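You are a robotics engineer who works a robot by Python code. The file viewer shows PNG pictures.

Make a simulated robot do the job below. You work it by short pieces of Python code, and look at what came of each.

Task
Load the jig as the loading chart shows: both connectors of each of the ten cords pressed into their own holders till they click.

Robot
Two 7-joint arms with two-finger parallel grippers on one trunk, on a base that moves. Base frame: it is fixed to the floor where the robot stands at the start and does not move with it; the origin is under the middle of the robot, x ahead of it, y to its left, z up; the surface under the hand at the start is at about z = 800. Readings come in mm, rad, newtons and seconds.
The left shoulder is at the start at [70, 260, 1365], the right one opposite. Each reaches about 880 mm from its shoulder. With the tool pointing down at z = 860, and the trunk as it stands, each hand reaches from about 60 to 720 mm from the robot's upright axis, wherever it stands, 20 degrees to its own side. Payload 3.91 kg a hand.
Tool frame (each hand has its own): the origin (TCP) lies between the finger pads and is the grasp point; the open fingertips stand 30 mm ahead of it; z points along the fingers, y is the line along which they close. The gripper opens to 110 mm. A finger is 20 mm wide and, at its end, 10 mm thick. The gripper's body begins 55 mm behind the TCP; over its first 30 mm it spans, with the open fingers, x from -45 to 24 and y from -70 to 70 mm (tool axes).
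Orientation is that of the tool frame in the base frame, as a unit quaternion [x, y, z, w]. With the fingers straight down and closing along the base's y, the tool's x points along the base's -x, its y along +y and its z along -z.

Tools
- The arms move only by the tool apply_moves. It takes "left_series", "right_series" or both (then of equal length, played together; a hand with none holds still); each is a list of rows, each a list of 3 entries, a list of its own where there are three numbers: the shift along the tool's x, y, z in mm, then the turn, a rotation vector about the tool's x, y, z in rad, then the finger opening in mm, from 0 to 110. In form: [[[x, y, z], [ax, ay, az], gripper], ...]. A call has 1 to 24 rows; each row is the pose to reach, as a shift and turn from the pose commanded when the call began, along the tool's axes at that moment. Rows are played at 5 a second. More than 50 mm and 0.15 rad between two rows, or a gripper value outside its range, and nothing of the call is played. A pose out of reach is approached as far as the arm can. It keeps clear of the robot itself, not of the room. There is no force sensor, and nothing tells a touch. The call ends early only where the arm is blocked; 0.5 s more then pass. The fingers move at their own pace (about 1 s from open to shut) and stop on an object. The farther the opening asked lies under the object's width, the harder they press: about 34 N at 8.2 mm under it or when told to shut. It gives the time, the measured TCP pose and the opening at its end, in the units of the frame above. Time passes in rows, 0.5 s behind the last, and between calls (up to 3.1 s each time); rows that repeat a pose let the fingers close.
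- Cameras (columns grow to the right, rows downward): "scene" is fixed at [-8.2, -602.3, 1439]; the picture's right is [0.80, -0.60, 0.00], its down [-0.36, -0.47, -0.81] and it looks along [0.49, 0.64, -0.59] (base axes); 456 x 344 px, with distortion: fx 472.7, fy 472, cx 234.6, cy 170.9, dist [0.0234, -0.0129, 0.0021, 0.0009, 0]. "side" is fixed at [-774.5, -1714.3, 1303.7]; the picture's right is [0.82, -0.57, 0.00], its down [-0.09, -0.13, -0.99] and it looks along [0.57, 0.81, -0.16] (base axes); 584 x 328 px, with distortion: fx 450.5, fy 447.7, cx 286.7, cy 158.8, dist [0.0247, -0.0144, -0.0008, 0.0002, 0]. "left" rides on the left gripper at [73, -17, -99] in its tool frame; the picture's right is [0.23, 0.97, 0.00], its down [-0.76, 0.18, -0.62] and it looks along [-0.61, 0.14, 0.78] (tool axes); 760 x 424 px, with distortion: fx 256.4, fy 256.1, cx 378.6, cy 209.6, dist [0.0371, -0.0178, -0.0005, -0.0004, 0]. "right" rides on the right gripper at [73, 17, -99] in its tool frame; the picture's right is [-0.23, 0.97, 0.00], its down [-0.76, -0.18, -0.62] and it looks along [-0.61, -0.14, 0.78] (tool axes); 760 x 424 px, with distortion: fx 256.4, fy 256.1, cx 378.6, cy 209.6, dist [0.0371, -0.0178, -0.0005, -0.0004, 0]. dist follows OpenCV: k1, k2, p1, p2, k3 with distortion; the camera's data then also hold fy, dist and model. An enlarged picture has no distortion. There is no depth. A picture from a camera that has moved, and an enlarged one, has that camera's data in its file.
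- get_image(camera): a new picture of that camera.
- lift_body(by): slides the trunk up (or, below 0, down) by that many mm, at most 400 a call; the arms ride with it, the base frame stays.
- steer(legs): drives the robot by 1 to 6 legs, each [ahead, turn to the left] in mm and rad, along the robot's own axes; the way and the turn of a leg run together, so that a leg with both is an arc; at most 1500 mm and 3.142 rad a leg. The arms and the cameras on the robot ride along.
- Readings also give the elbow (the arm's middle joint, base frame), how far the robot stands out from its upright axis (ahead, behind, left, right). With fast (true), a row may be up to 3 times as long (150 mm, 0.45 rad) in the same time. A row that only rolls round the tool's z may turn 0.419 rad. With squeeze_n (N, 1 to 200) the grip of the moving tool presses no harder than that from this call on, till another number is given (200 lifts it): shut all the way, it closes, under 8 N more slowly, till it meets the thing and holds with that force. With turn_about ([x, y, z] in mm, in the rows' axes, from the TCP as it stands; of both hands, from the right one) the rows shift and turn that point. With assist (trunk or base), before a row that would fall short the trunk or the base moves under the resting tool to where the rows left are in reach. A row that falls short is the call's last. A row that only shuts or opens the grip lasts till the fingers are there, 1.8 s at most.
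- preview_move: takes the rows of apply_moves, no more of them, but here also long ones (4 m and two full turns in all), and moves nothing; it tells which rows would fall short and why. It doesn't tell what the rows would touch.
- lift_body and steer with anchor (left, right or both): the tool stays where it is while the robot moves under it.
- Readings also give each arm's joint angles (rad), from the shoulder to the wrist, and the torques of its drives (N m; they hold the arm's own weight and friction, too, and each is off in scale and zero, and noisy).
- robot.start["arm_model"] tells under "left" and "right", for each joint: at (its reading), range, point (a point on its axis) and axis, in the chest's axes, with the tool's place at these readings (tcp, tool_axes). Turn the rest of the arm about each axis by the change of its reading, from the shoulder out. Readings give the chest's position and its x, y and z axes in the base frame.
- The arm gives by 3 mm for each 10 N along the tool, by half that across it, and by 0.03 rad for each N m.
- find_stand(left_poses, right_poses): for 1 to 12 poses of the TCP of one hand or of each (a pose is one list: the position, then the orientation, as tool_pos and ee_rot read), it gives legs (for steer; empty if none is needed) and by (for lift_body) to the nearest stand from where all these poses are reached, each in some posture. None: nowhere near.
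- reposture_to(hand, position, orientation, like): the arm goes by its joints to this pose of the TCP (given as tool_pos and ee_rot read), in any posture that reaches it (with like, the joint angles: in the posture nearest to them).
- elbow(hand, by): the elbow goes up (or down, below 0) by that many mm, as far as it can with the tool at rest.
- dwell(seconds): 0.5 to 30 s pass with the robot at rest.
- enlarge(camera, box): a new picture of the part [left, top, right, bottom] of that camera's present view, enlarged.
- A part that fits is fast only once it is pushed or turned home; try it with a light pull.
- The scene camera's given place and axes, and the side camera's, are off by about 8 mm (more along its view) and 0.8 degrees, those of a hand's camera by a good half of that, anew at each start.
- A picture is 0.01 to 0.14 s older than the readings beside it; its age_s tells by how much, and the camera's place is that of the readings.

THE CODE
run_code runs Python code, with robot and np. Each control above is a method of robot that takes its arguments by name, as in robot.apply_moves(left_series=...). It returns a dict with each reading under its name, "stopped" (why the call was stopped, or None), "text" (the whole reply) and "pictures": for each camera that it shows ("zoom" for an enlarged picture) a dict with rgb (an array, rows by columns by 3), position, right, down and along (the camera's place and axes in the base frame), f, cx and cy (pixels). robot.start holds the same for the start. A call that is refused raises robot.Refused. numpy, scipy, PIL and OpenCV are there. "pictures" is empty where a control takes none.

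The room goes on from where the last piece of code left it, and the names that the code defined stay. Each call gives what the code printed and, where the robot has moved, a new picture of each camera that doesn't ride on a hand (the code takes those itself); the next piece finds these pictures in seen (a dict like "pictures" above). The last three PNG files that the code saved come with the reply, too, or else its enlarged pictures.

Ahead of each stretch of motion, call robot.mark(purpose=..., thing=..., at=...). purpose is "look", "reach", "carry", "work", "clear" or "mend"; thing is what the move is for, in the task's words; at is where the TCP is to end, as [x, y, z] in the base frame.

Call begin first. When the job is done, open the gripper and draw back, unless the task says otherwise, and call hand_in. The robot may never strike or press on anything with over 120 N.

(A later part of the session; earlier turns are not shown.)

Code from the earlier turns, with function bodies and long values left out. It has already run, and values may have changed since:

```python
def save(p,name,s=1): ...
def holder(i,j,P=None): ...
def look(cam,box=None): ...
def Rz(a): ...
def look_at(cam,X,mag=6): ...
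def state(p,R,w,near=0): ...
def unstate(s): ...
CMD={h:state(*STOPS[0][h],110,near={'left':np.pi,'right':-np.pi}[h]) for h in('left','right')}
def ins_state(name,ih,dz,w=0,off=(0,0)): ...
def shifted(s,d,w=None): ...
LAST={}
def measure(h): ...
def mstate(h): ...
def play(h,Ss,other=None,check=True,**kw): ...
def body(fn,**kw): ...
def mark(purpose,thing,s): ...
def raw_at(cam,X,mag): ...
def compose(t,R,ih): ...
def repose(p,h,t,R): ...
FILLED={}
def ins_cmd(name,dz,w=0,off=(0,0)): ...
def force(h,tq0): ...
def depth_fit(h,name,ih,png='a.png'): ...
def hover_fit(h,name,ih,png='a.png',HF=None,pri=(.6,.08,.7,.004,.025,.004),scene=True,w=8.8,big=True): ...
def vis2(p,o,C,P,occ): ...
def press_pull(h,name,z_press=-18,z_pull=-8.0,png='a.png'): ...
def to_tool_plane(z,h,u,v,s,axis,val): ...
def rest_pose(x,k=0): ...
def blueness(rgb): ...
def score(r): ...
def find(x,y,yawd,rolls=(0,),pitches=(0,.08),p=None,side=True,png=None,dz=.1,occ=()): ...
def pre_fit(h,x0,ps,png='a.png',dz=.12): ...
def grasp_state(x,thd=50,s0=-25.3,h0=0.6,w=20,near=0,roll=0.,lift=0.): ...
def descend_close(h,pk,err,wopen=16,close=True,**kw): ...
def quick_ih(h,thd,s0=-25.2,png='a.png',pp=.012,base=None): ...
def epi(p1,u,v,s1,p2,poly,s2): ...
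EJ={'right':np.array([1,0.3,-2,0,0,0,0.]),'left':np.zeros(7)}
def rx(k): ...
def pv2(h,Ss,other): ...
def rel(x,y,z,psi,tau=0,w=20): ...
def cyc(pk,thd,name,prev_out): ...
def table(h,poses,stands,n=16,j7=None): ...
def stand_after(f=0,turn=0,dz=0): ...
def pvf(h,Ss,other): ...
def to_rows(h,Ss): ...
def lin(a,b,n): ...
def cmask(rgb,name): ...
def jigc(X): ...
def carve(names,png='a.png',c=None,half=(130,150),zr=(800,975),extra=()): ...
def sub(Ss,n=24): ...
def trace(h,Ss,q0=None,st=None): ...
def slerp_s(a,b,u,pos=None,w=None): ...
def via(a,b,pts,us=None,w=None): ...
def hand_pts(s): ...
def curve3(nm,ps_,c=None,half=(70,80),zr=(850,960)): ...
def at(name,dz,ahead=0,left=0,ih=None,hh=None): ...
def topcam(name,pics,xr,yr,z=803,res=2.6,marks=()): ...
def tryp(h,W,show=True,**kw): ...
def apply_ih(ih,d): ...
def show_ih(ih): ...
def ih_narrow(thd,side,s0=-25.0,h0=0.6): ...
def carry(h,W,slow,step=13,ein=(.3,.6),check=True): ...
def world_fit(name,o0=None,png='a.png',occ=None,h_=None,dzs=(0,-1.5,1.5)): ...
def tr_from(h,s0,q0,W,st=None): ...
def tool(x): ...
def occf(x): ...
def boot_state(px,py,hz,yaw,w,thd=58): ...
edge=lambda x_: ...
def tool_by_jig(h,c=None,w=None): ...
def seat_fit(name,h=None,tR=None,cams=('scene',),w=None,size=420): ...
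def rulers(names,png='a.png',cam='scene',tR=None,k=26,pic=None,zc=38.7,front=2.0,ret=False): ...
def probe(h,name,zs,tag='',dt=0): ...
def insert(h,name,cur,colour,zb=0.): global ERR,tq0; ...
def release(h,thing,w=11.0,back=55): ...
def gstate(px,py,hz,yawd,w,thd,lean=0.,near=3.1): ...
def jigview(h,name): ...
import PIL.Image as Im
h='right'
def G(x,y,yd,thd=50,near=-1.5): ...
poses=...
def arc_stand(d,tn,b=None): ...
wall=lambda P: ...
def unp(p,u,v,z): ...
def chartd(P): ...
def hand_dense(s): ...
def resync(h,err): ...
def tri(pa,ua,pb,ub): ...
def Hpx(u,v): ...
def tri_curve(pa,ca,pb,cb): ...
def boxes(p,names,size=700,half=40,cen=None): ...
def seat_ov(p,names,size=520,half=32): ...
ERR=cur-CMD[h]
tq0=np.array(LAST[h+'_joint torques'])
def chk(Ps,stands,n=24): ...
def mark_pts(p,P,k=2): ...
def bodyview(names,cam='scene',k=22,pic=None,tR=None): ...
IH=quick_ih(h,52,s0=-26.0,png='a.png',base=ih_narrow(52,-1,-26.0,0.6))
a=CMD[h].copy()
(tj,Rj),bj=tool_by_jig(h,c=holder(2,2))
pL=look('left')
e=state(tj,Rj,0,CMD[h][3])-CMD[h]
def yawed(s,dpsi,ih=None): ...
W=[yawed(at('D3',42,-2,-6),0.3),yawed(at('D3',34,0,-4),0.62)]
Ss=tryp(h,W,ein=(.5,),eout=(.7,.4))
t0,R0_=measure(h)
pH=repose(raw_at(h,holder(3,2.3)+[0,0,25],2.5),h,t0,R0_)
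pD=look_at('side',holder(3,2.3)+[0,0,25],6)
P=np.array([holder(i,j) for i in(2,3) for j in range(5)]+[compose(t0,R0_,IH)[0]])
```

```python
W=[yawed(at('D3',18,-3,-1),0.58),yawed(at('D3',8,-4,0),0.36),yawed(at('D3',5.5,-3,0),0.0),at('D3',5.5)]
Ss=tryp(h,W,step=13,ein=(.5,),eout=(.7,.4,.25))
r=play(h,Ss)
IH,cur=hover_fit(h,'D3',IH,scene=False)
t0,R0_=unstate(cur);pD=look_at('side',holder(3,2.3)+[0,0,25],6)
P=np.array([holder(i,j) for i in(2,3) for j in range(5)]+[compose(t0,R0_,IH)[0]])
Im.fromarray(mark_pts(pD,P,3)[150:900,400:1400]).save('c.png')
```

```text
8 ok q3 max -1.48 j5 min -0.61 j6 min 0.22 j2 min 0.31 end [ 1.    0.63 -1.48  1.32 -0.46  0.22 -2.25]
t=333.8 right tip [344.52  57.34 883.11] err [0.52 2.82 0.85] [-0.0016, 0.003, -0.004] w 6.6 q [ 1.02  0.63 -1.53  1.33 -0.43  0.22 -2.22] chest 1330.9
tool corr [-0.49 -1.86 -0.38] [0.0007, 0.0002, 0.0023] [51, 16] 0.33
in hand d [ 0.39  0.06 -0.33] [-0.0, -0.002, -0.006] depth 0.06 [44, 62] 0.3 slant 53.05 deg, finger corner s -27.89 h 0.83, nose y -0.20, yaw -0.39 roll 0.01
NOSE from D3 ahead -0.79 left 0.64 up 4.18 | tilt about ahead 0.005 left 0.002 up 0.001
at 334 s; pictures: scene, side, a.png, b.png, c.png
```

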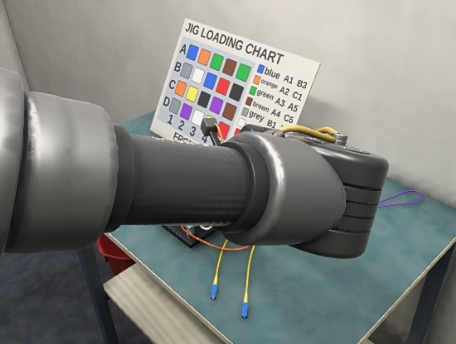

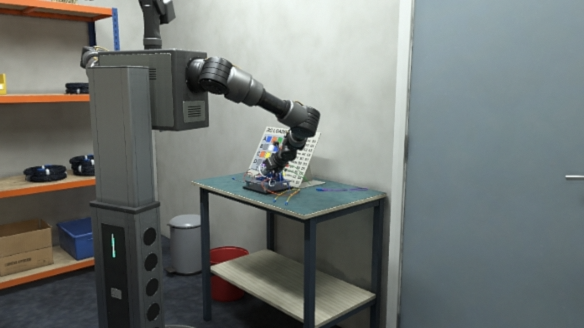

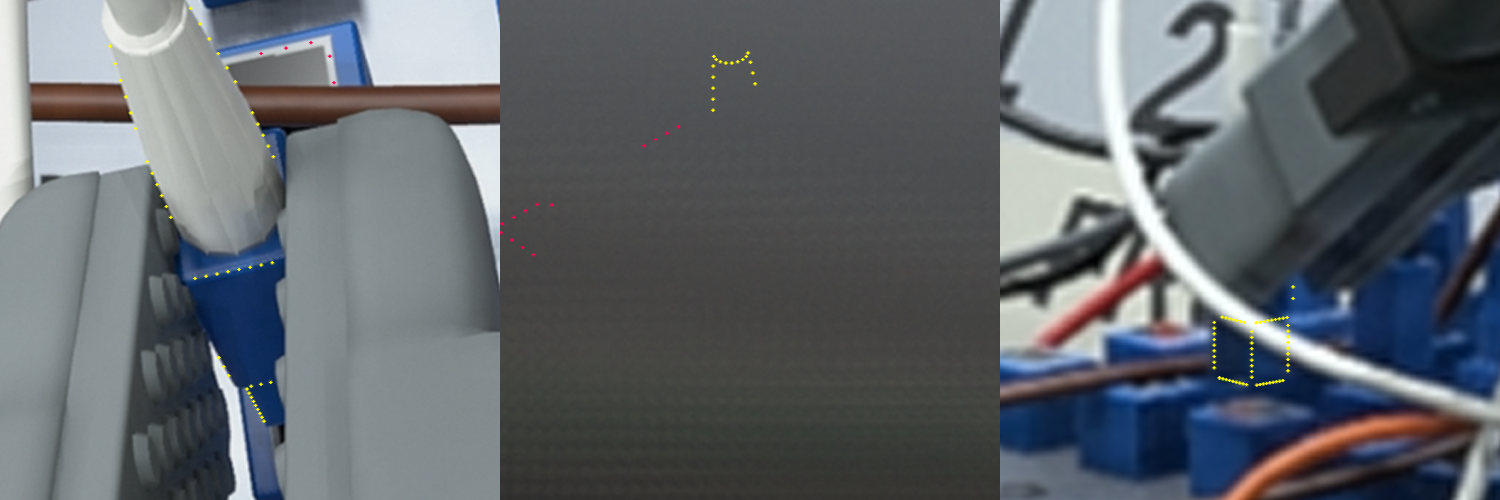

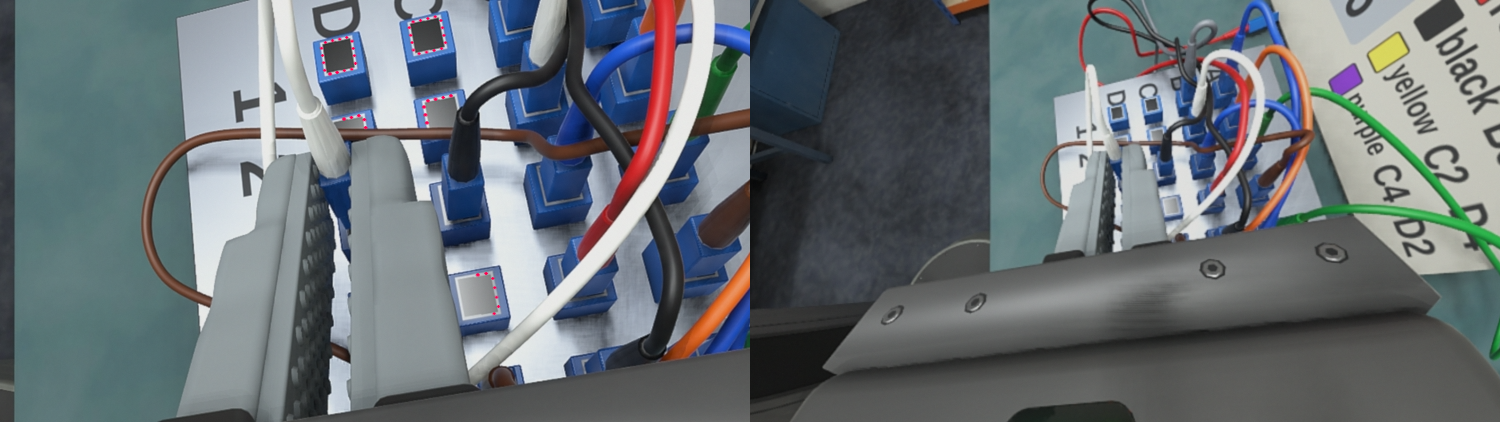

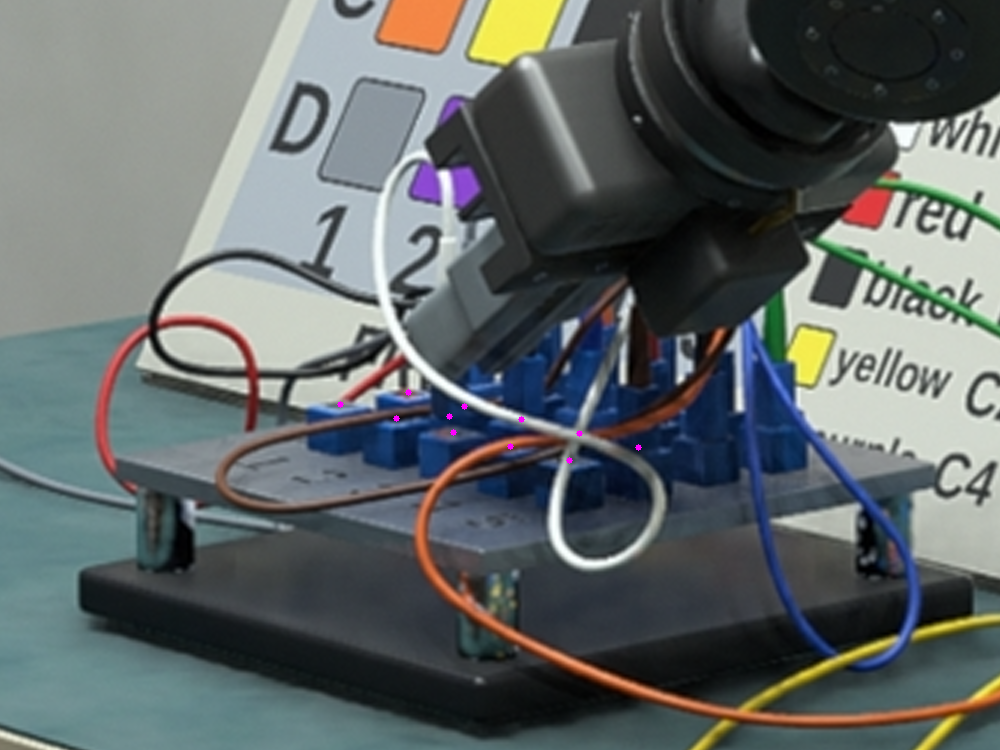

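```python
def enter(h,name,cur,colour):
    global ERR,tq0
    ERR=cur-CMD[h];ERR[6]=0;mark('work','%s connector into %s'%(colour,name),ins_cmd(name,-10))
    tq0=np.array(LAST[h+'_joint torques']);t,R=unstate(cur);z0=compose(t,R,IH)[0][2]-holder(0,0)[2]
    zs=([z0-0.45*(z0-1)] if z0>3 else [])+[min(1.2,z0),-0.8,-2.8,-4.5]
    play(h,[ins_cmd(name,z) for z in zs],check=False);print('force',force(h,tq0))
    d,c=depth_fit(h,name,IH,'b.png')
    return d[2]<-1.4 and np.hypot(d[0],d[1])<0.9
def press(h,name,zp=-20.5):
    play(h,[ins_cmd(name,z) for z in list(np.linspace(-4.5,zp,5)[1:])+[zp]],check=False);print('force',force(h,tq0));return depth_fit(h,name,IH,'c.png')[0]
def pull(h,name,d0,lag=3.0):
    play(h,[ins_cmd(name,z) for z in(-15,d0[2]-0.5,d0[2]+lag*.6,d0[2]+lag)],check=False);print('force',force(h,tq0));d=depth_fit(h,name,IH,'a.png')[0];print('rise %.2f'%(d[2]-d0[2]));return d
if enter(h,'D3',cur,'white'): d0=press(h,'D3',-20)
```

```text
t=335.1 right tip [345.68  55.72 876.73] err [0.87 1.64 3.14] [0.0023, 0.006, -0.0108] w 6.6 q [ 1.02  0.62 -1.53  1.31 -0.42  0.22 -2.24] chest 1331.0
force [-0.17  0.22 -3.16]
nose from D3 ahead 0.15 left 0.00 up -2.07 | tilt 0.003 -0.006 0.002 [49, 13] 0.39 lag [ 0.05 -0.05  2.42]
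t=336.3 right tip [344.95  57.02 868.49] err [ 0.15  2.94 10.4 ] [0.0007, 0.0225, -0.0136] w 6.6 q [ 1.    0.61 -1.53  1.27 -0.39  0.25 -2.26] chest 1330.5
force [ -0.11   2.93 -16.5 ]
nose from D3 ahead 0.20 left 0.16 up -10.14 | tilt 0.019 -0.010 0.002 [53, 16] 0.3 lag [ 0.03 -0.22  9.81]
at 336 s; pictures: scene, side, b.png, c.png
```

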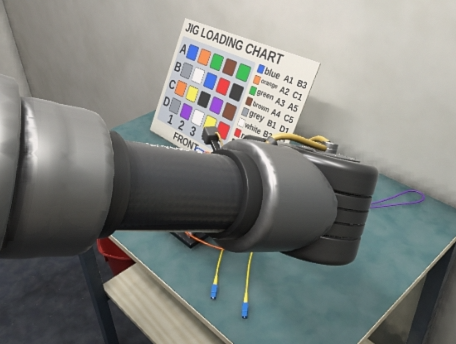

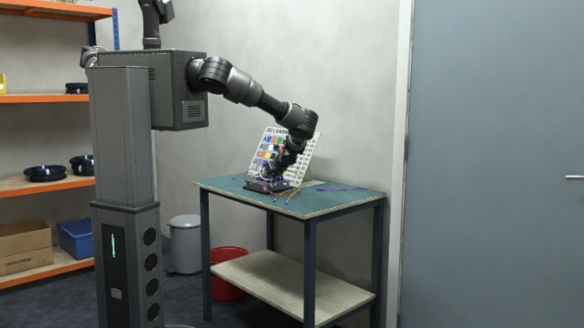

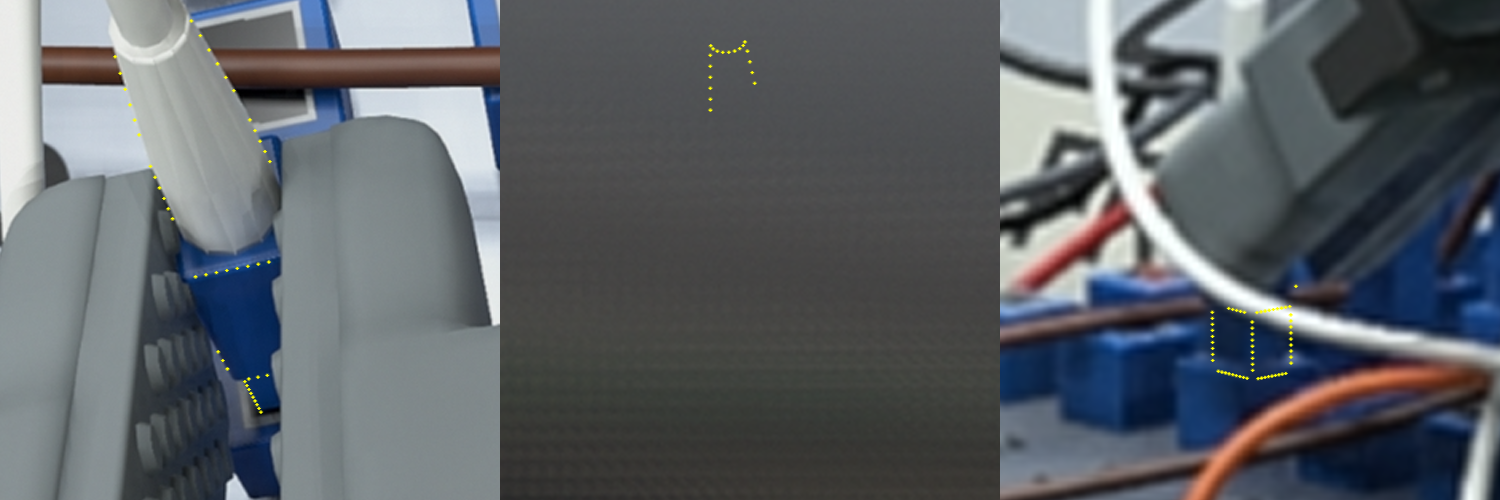

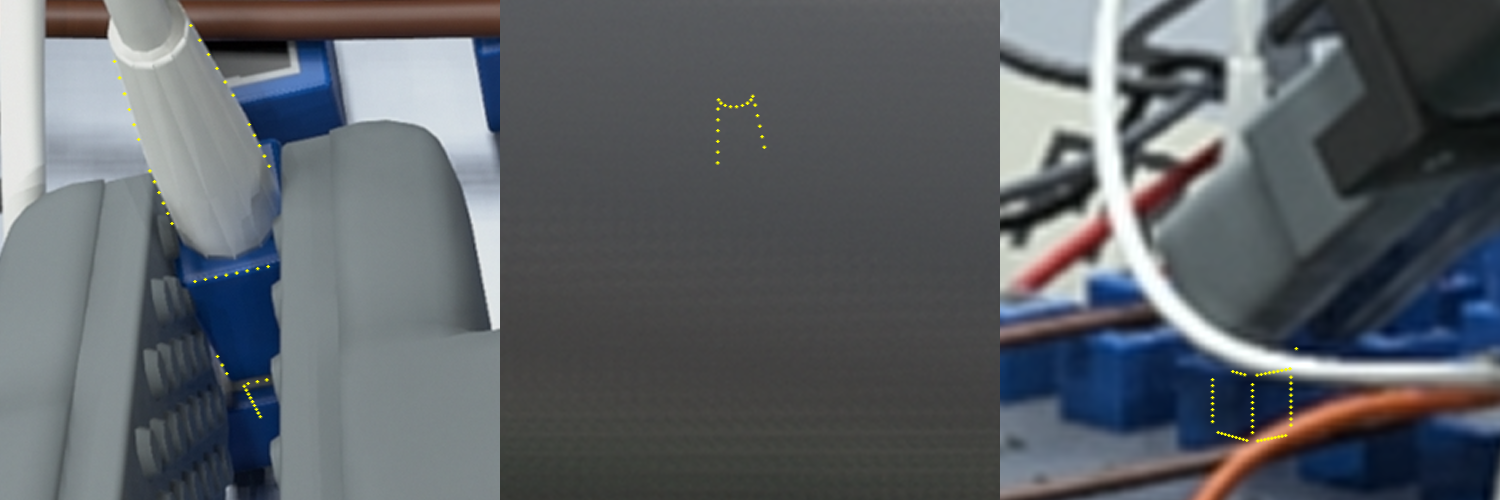

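```python
d=pull(h,'D3',d0,3.1)
```

```text
t=337.1 right tip [345.04  57.27 868.68] err [ 0.23  3.19 -2.38] [-0.0008, -0.0011, -0.0068] w 6.6 q [ 1.01  0.62 -1.54  1.3  -0.42  0.22 -2.24] chest 1329.6
force [-0.96 -1.81  5.66]
nose from D3 ahead 0.13 left -0.01 up -9.95 | tilt -0.005 -0.003 0.001 [51, 16] 0.29 lag [ 0.07  0.09 -2.9 ]
rise 0.19
at 337 s; pictures: scene, side, a.png
```

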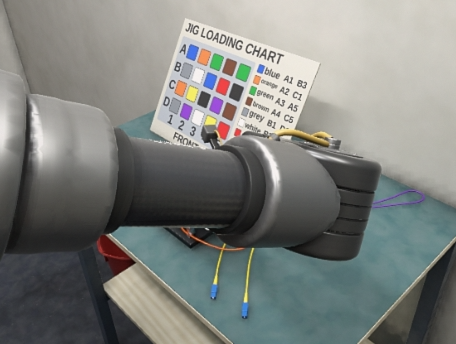

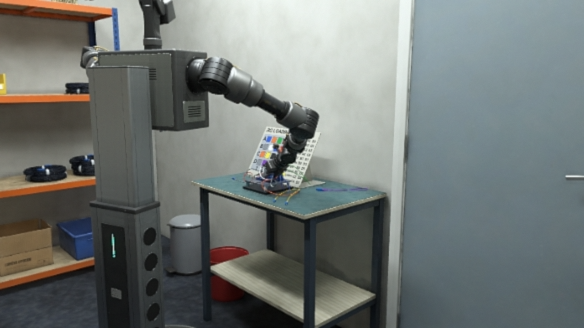

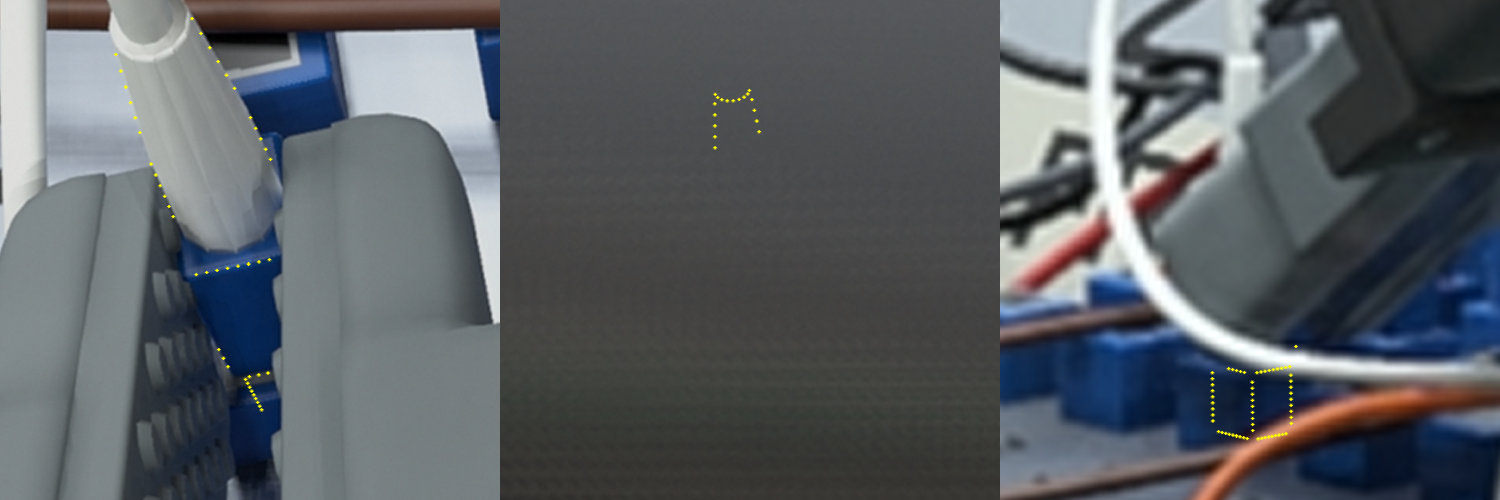

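```python
FILLED['D3']='white'
a=shifted(CMD[h],[0,0,-2.9],10.0);z=unstate(a)[1][:,2]
o1=shifted(a,-42*z+[0,0,3]);o2=shifted(a,-80*z+[0,0,25])
mark('clear','white connector in D3',o2)
r=play(h,[shifted(a,0,0),a],check=False)
ride=np.array([335,-235,975,-0.45,-0.2,0,20])
W=[o1,o2,np.array([350,-120,985,1.0,0.35,0,20]),ride]
Ss=tryp(h,W,ein=(.25,.45,.7));print(np.round(np.c_[np.array(Ss)[:,:5],trace(h,Ss)][::2],2))
```

```text
t=338.2 right tip [345.15  55.94 869.65] err [0.34 1.85 1.5 ] [0.0018, 0.0035, -0.013] w 9.2 q [ 1.01  0.62 -1.54  1.29 -0.41  0.23 -2.25] chest 1331.2
23 ok q3 max -1.49 j5 min -1.47 j6 min -0.38 j2 min 0.64 end [ 1.43  0.96 -1.58  1.7  -1.44  0.1   0.1 ]
[[ 345.76   46.62  874.53    1.7     0.92    1.01    0.64   -1.53    1.31   -0.42    0.24   -2.24    0.  ]
 [ 349.78   14.95  906.68    1.7     0.92    1.05    0.75   -1.52    1.44   -0.46    0.23   -2.21    0.  ]
 [ 352.    -31.6   948.37    1.55    0.8     1.12    0.9    -1.49    1.7    -0.57   -0.01   -2.01    0.  ]
 [ 351.35  -67.16  964.23    1.33    0.62    1.2     0.93   -1.49    1.87   -0.78   -0.25   -1.69    0.  ]
 [ 350.02  -97.96  973.87    1.11    0.47    1.3     0.91   -1.51    1.94   -1.03   -0.36   -1.31    0.  ]
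 [ 348.14 -124.77  978.9     0.87    0.33    1.37    0.86   -1.53    1.95   -1.25   -0.37   -0.94    0.  ]
 [ 345.88 -148.74  980.82    0.62    0.21    1.41    0.83   -1.55    1.92   -1.39   -0.31   -0.64    0.  ]
 [ 343.38 -170.61  980.5     0.36    0.11    1.44    0.81   -1.57    1.87   -1.47   -0.21   -0.41    0.  ]
 [ 340.72 -191.18  978.81    0.1     0.01    1.47    0.83   -1.62    1.81   -1.47   -0.1    -0.22    0.  ]
 [ 338.04 -211.66  977.03   -0.16   -0.09    1.46    0.88   -1.61    1.75   -1.47   -0.     -0.06    0.  ]
 [ 335.77 -229.06  975.52   -0.38   -0.17    1.44    0.93   -1.59    1.71   -1.45    0.08    0.06    0.  ]
 [ 335.   -235.    975.     -0.45   -0.2     1.43    0.96   -1.58    1.7    -1.44    0.1     0.1     0.  ]]
at 338 s; pictures: scene, side
```

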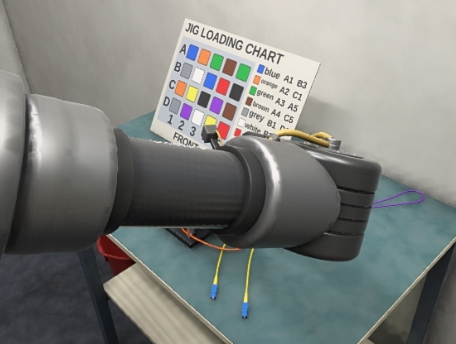

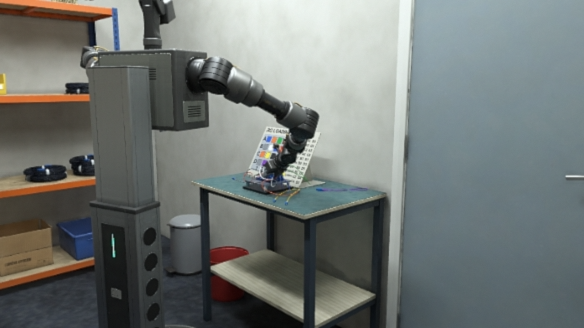

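```python
ride=np.array([340,-235,945,-0.45,-0.3,0,20]);W[-1]=ride;W[2]=np.array([352,-120,975,1.0,0.25,0,20])
mark('reach','purple connector for C4',poses['p2'])
r=play(h,tryp(h,W,ein=(.25,.45,.7)))
save(look_at('scene',[370,50,870],4),'a.png',2)
rulers(['B1','B2','C3','C5','D3'],'b.png')
save(look('right'),'c.png',2)
```

```text
24 ok q3 max -1.50 j5 min -1.47 j6 min -0.33 j2 min 0.64 end [ 1.33  0.93 -1.54  1.52 -1.42  0.17 -0.05]
t=343.4 right tip [ 338.65 -234.3   944.96] err [-1.35  0.7  -0.04] [-0.0021, 0.0028, 0.0073] w 20.1 q [ 1.52  0.92 -1.87  1.58 -1.23  0.27  0.02] chest 1331.2
at 343 s; pictures: scene, side, a.png, b.png, c.png
```

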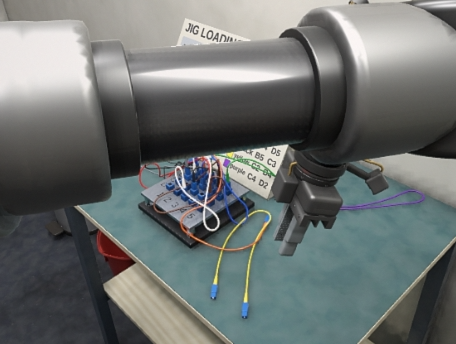

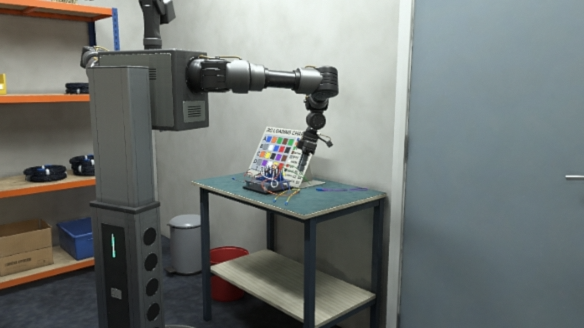

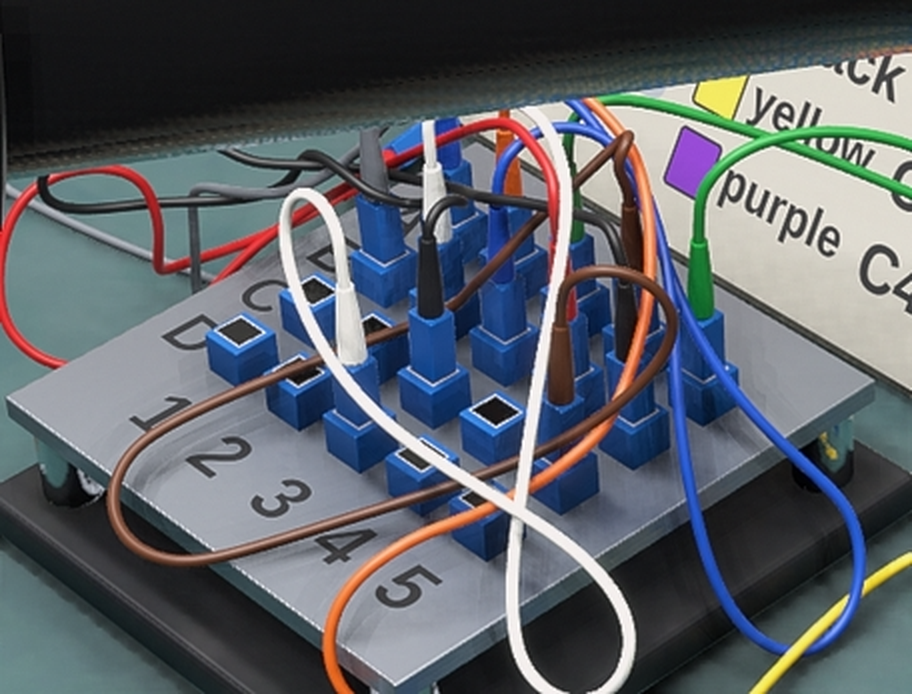

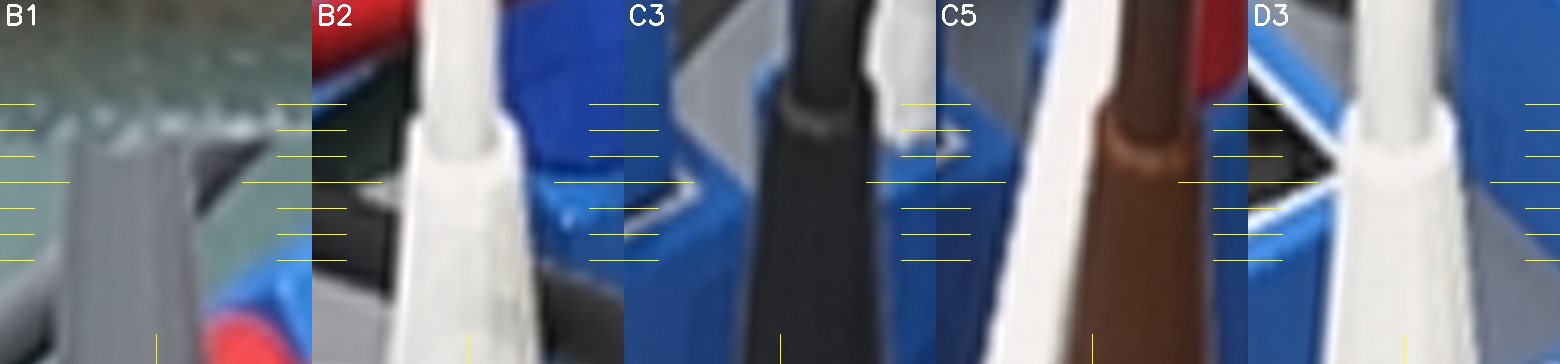

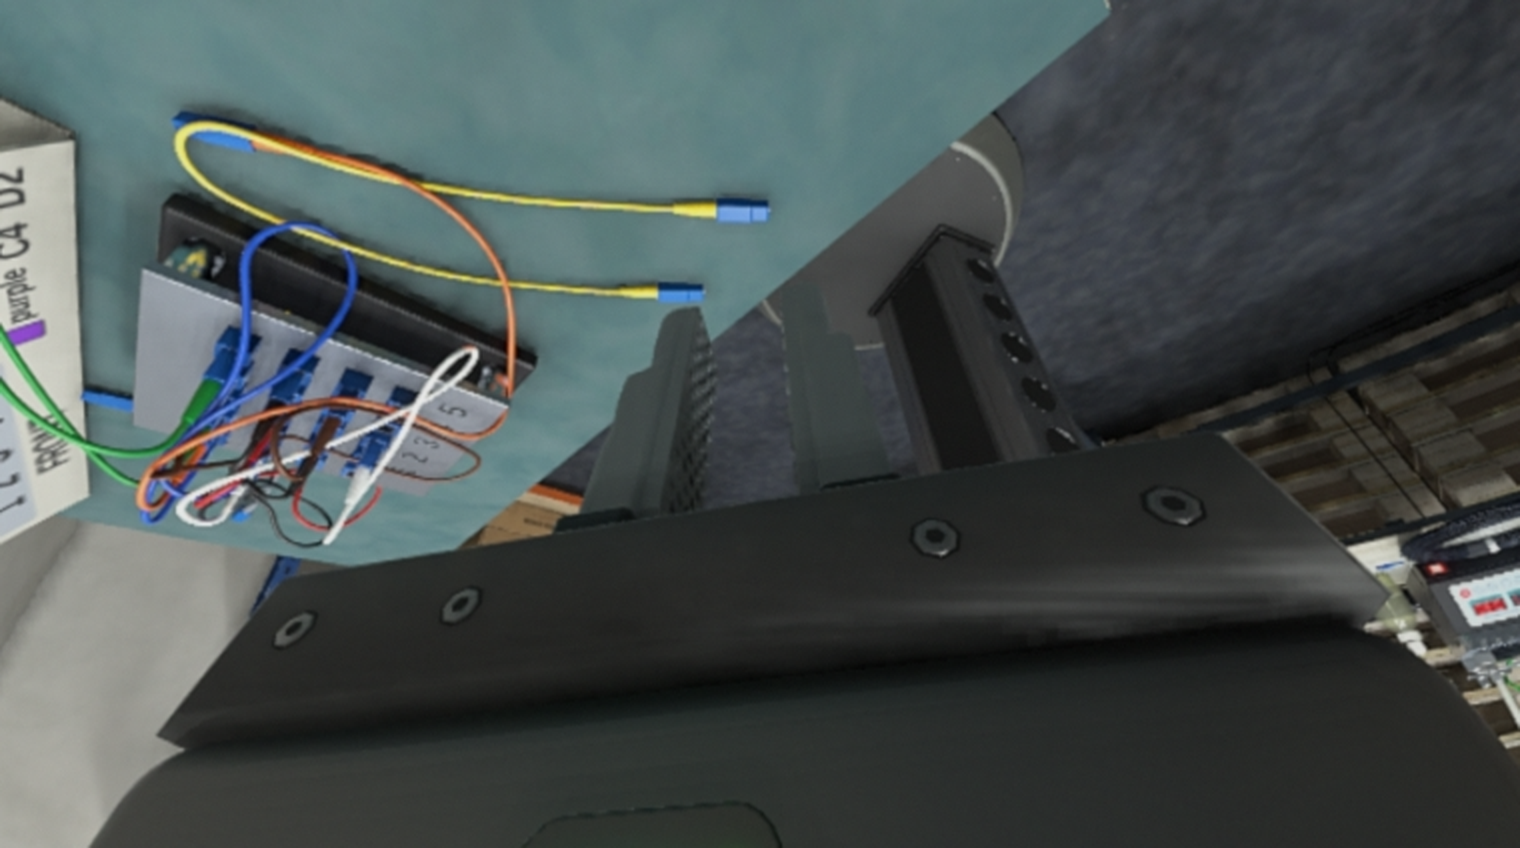

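```python
Im.fromarray(np.vstack([bodyview(['D3','C3','B2','C5']),bodyview(['D3','C3','B2','C5'],'side')])).save('a.png')
ihC3=ih_narrow(49,+1,-25.5,0.6)
Ps={'p50':G(560,-95,155,50,-.5),'p55':G(560,-95,155,55,-.5)}
chk(Ps,[stand_after(200),stand_after(240)])
hh=h;h='left';Pl={'C3':ins_state('C3',ihC3,-10),'C3up':ins_state('C3',ihC3,50,0,(0,60))};print(Pl);chk(Pl,[stand_after(200),stand_after(240)]);h=hh
print(wall(hand_dense(Ps['p50'])),wall(hand_dense(Ps['p55'])))
```

```text
[ -79.97  -27.86    0.48 1331.2 ] p50 -1.00 p55 -1.00
[[ 0.97  0.3  -2.57  0.03  0.02  1.68  0.49]
 [ 1.19  0.35 -2.57  0.36 -0.6   1.31 -0.04]]
[ -44.58   -9.21    0.48 1331.2 ] p50  0.10 p55  0.33
[[ 1.21  0.42 -2.47  0.5  -0.77  1.26 -0.22]
 [ 1.2   0.43 -2.23  0.49 -1.09  1.02 -0.48]]
{'C3': array([367.9 ,  63.34, 866.56,  -1.44,   0.86,   0.  ,   0.  ]), 'C3up': array([360.15, 122.83, 926.56,  -1.44,   0.86,   0.  ,   0.  ])}
[ -79.97  -27.86    0.48 1331.2 ] C3  0.42 C3up  0.57
[[ 1.07  0.12 -1.65  1.26 -0.72  0.24 -2.46]
 [ 1.18  0.27 -1.63  1.44 -0.77  0.28 -2.38]]
[ -44.58   -9.21    0.48 1331.2 ] C3  0.46 C3up  0.62
[[ 1.    0.16 -1.6   1.41 -0.75  0.1  -2.44]
 [ 1.12  0.32 -1.57  1.6  -0.79  0.15 -2.34]]
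-6.903436757667123 10.133042098500368
at 343 s; pictures: a.png
```

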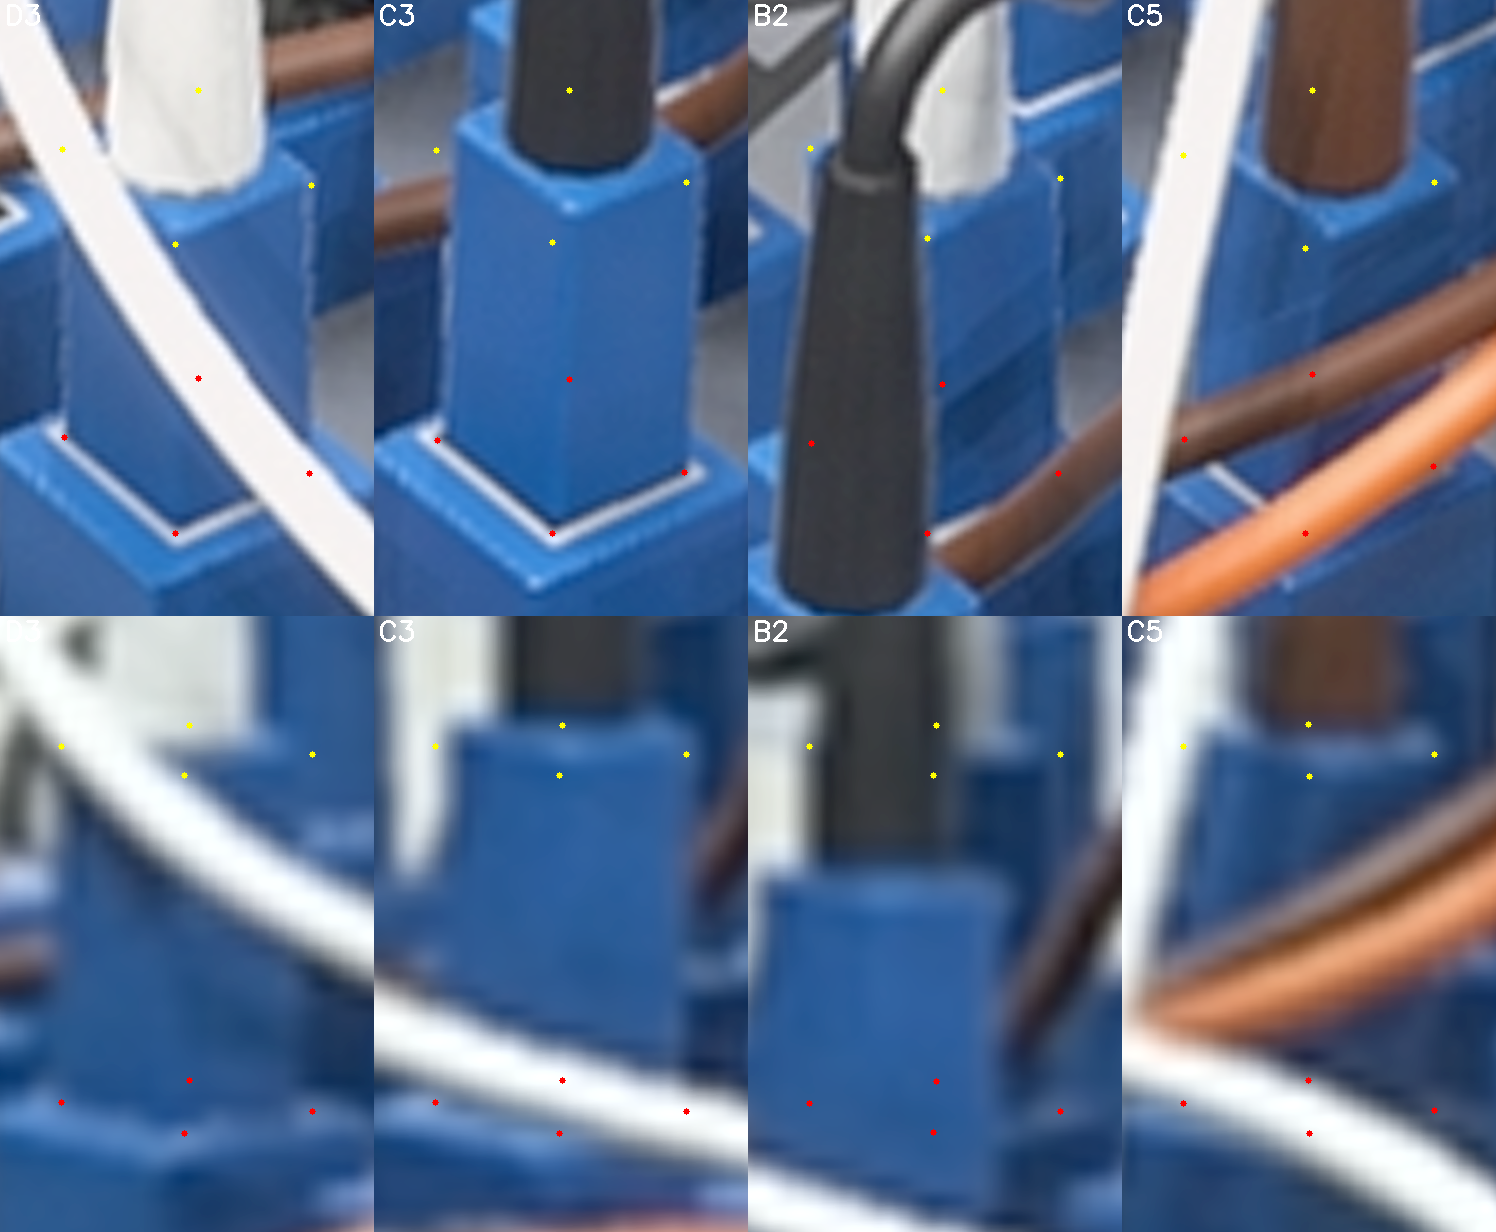

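```python
r=body(robot.steer,legs=[[250,0]])
print(np.round(CMD['right'],2),np.round(CMD['left'],2))
pP=look_at('scene',[590,-100,803],5);save(pP,'a.png',2)
save(look('right'),'b.png',2)
```

```text
base [-36.2, -5.3, 0.485] chest [-40.2, -7.0, 1331.2] None
[ 558.07 -123.9   946.86   -0.45   -0.3     0.     20.  ] [ 207.17  507.37 1077.23   -0.98    0.25    0.     10.4 ]
at 345 s; pictures: scene, side, a.png, b.png
```

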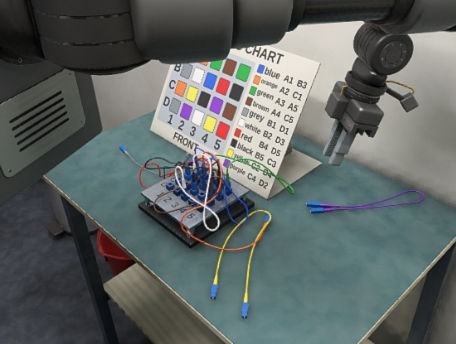

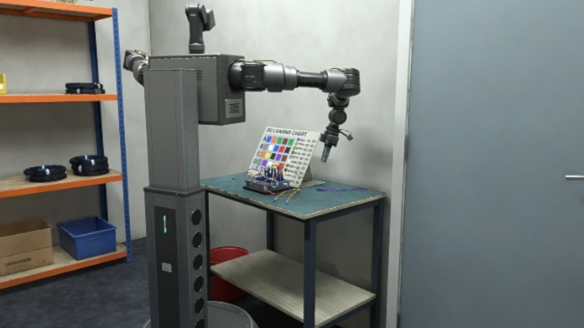

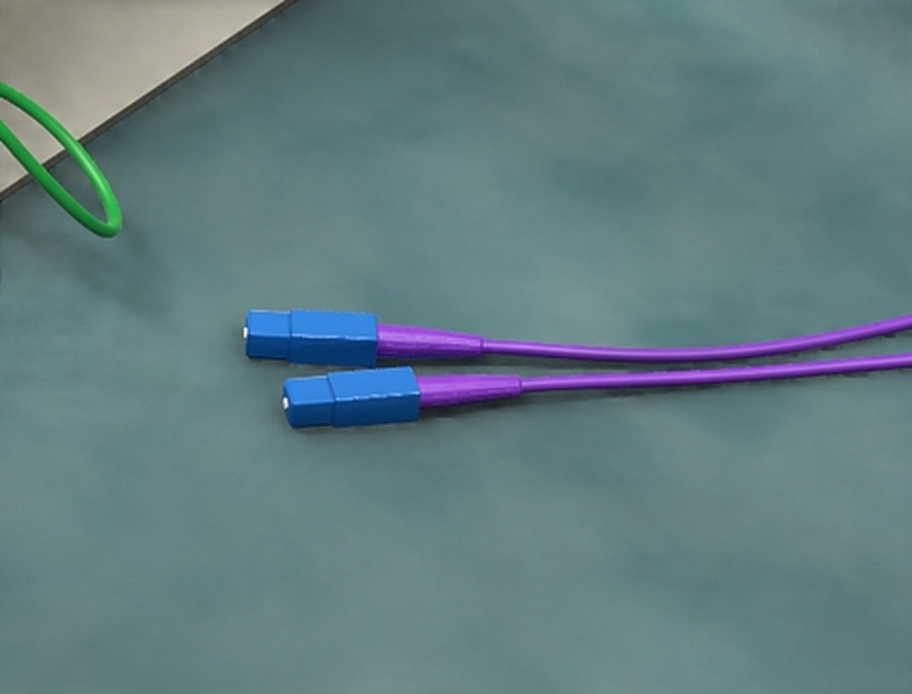

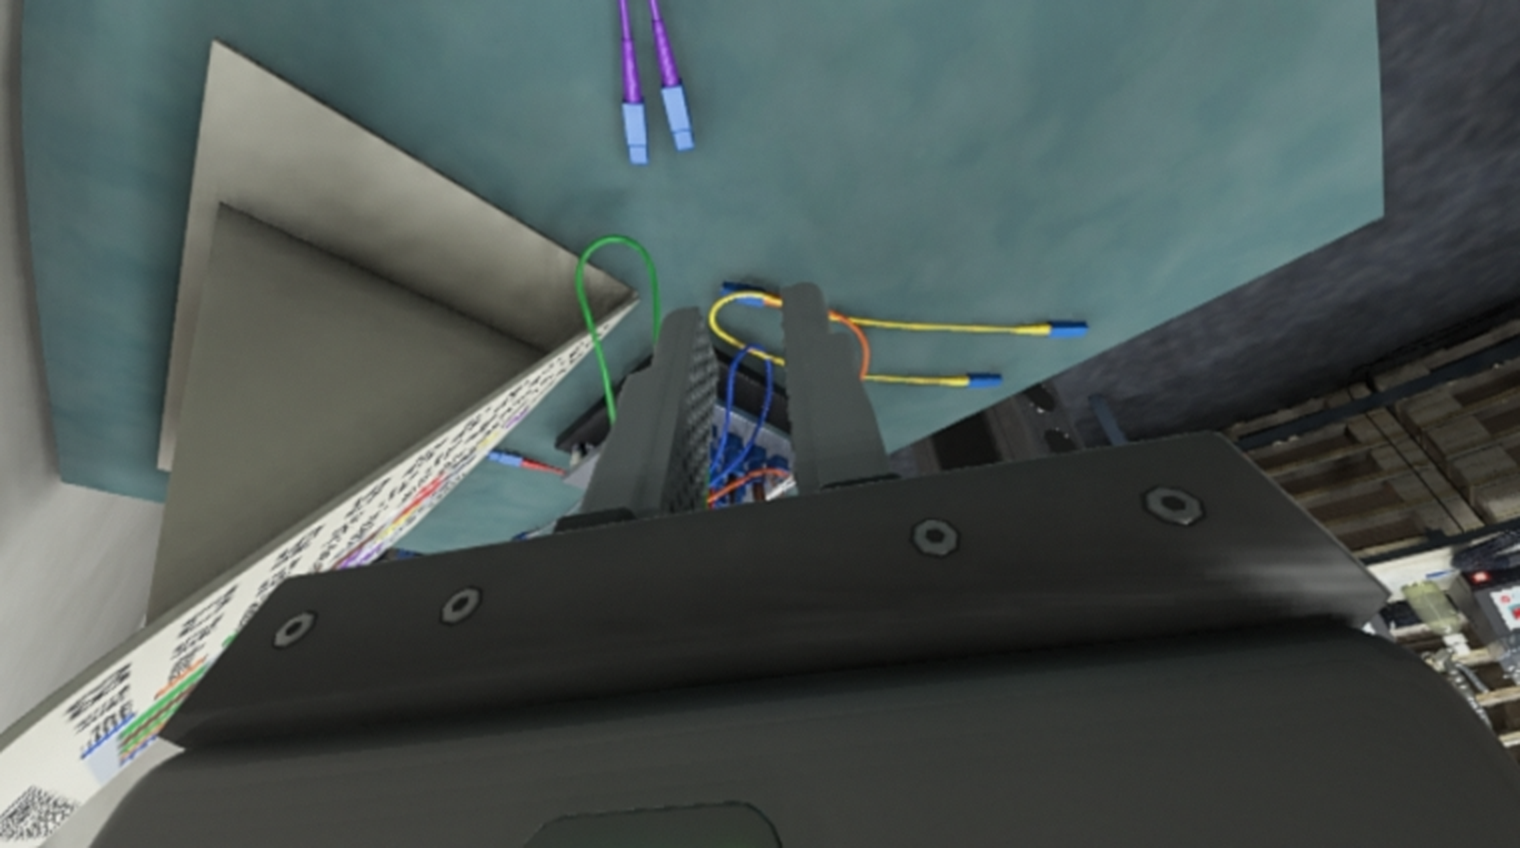

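```python
h='left';GW=7.6
e0=mstate(h)-CMD[h];print(np.round(e0,3))
IH=ih_narrow(49,+1,-25.5,0.9)
fin=ins_state('C3',IH,-10.3,11,(0.7,0.3));z=unstate(fin)[1][:,2]
pre=shifted(fin,-26*z)
W=[np.array([310,260,1010,-1.35,0.65,0,11]),shifted(fin,-95*z+[0,0,12]),pre]
Ss=tryp(h,W);print(np.round(np.c_[np.array(Ss)[:,:5],trace(h,Ss)][::2],2));print([round(chartd(hand_dense(s))) for s in Ss])
```

```text
[ 1.76  4.42 -0.92  0.    0.    0.    0.5 ]
15 ok q3 max -1.96 j5 min -1.06 j6 min 0.17 j2 min 0.18 end [ 1.24  0.18 -1.98  1.53 -0.39  0.2  -2.2 ]
[[ 214.02  490.91 1072.76   -1.      0.28    2.01    1.     -2.12    2.06   -1.06    0.25   -2.      0.  ]
 [ 241.33  425.18 1054.76   -1.1     0.38    1.9     0.91   -2.07    2.1    -0.91    0.21   -1.97    0.  ]
 [ 271.33  352.75 1033.66   -1.21    0.5     1.77    0.79   -2.03    2.09   -0.77    0.18   -1.97    0.  ]
 [ 300.73  281.35 1010.44   -1.3     0.62    1.64    0.65   -2.      2.01   -0.65    0.17   -2.01    0.  ]
 [ 328.92  211.91  982.67   -1.38    0.73    1.52    0.5    -1.97    1.89   -0.54    0.19   -2.07    0.  ]
 [ 353.    147.22  944.19   -1.43    0.83    1.38    0.35   -1.96    1.73   -0.45    0.21   -2.14    0.  ]
 [ 364.01   98.67  900.17   -1.44    0.86    1.27    0.22   -1.97    1.58   -0.4     0.21   -2.18    0.  ]
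 [ 365.98   83.48  883.32   -1.44    0.86    1.24    0.18   -1.98    1.53   -0.39    0.2    -2.2     0.  ]]
[328, 308, 288, 272, 257, 241, 219, 199, 178, 157, 137, 119, 109, 103, 100]
at 345 s; pictures: scene, side
```

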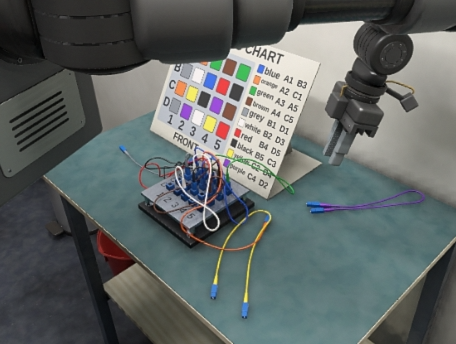

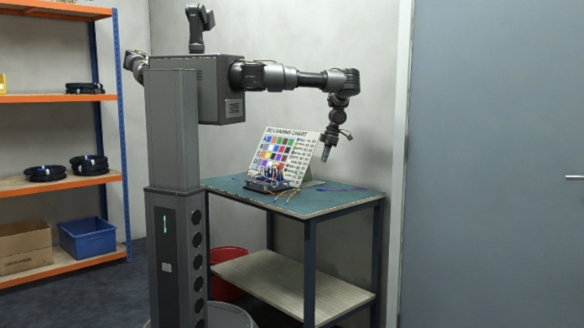

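```python
resync(h,e0)
pre=shifted(fin,-45*z);W[-1]=pre;W[1]=shifted(fin,-105*z+[0,0,12])
mark('reach','black connector in C3',fin)
r=play(h,tryp(h,W))
(tj,Rj),bj=tool_by_jig(h,c=holder(2,1.5),w=11.5);print(np.round(bj[0],3),bj[1],bj[2])
e=state(tj,Rj,0,CMD[h][3])-CMD[h];print(np.round(e,3))
pH=repose(raw_at(h,holder(2,1.8)+[0,0,15],3),h,tj,Rj);P=np.array([holder(i,j) for i in(2,3) for j in range(5)])
Im.fromarray(mark_pts(pH,P)).save('a.png');save(look_at('scene',[370,80,880],5),'b.png',2)
```

```text
15 ok q3 max -1.96 j5 min -1.06 j6 min 0.17 j2 min 0.22 end [ 1.27  0.22 -1.98  1.57 -0.4   0.21 -2.19]
t=348.7 left tip [365.81  98.11 893.34] err [ 1.67  0.41 -2.44] [-0.0033, 0.0011, -0.0009] w 10.9 q [ 1.25  0.23 -1.96  1.56 -0.41  0.21 -2.21] chest 1334.1
[ 0.41  1.89 -0.62  0.    0.    0.  ] [51] 0.34681654910372806
[  2.09   2.3   -3.07  -0.     0.    -0.   -11.  ]
at 349 s; pictures: scene, side, a.png, b.png
```

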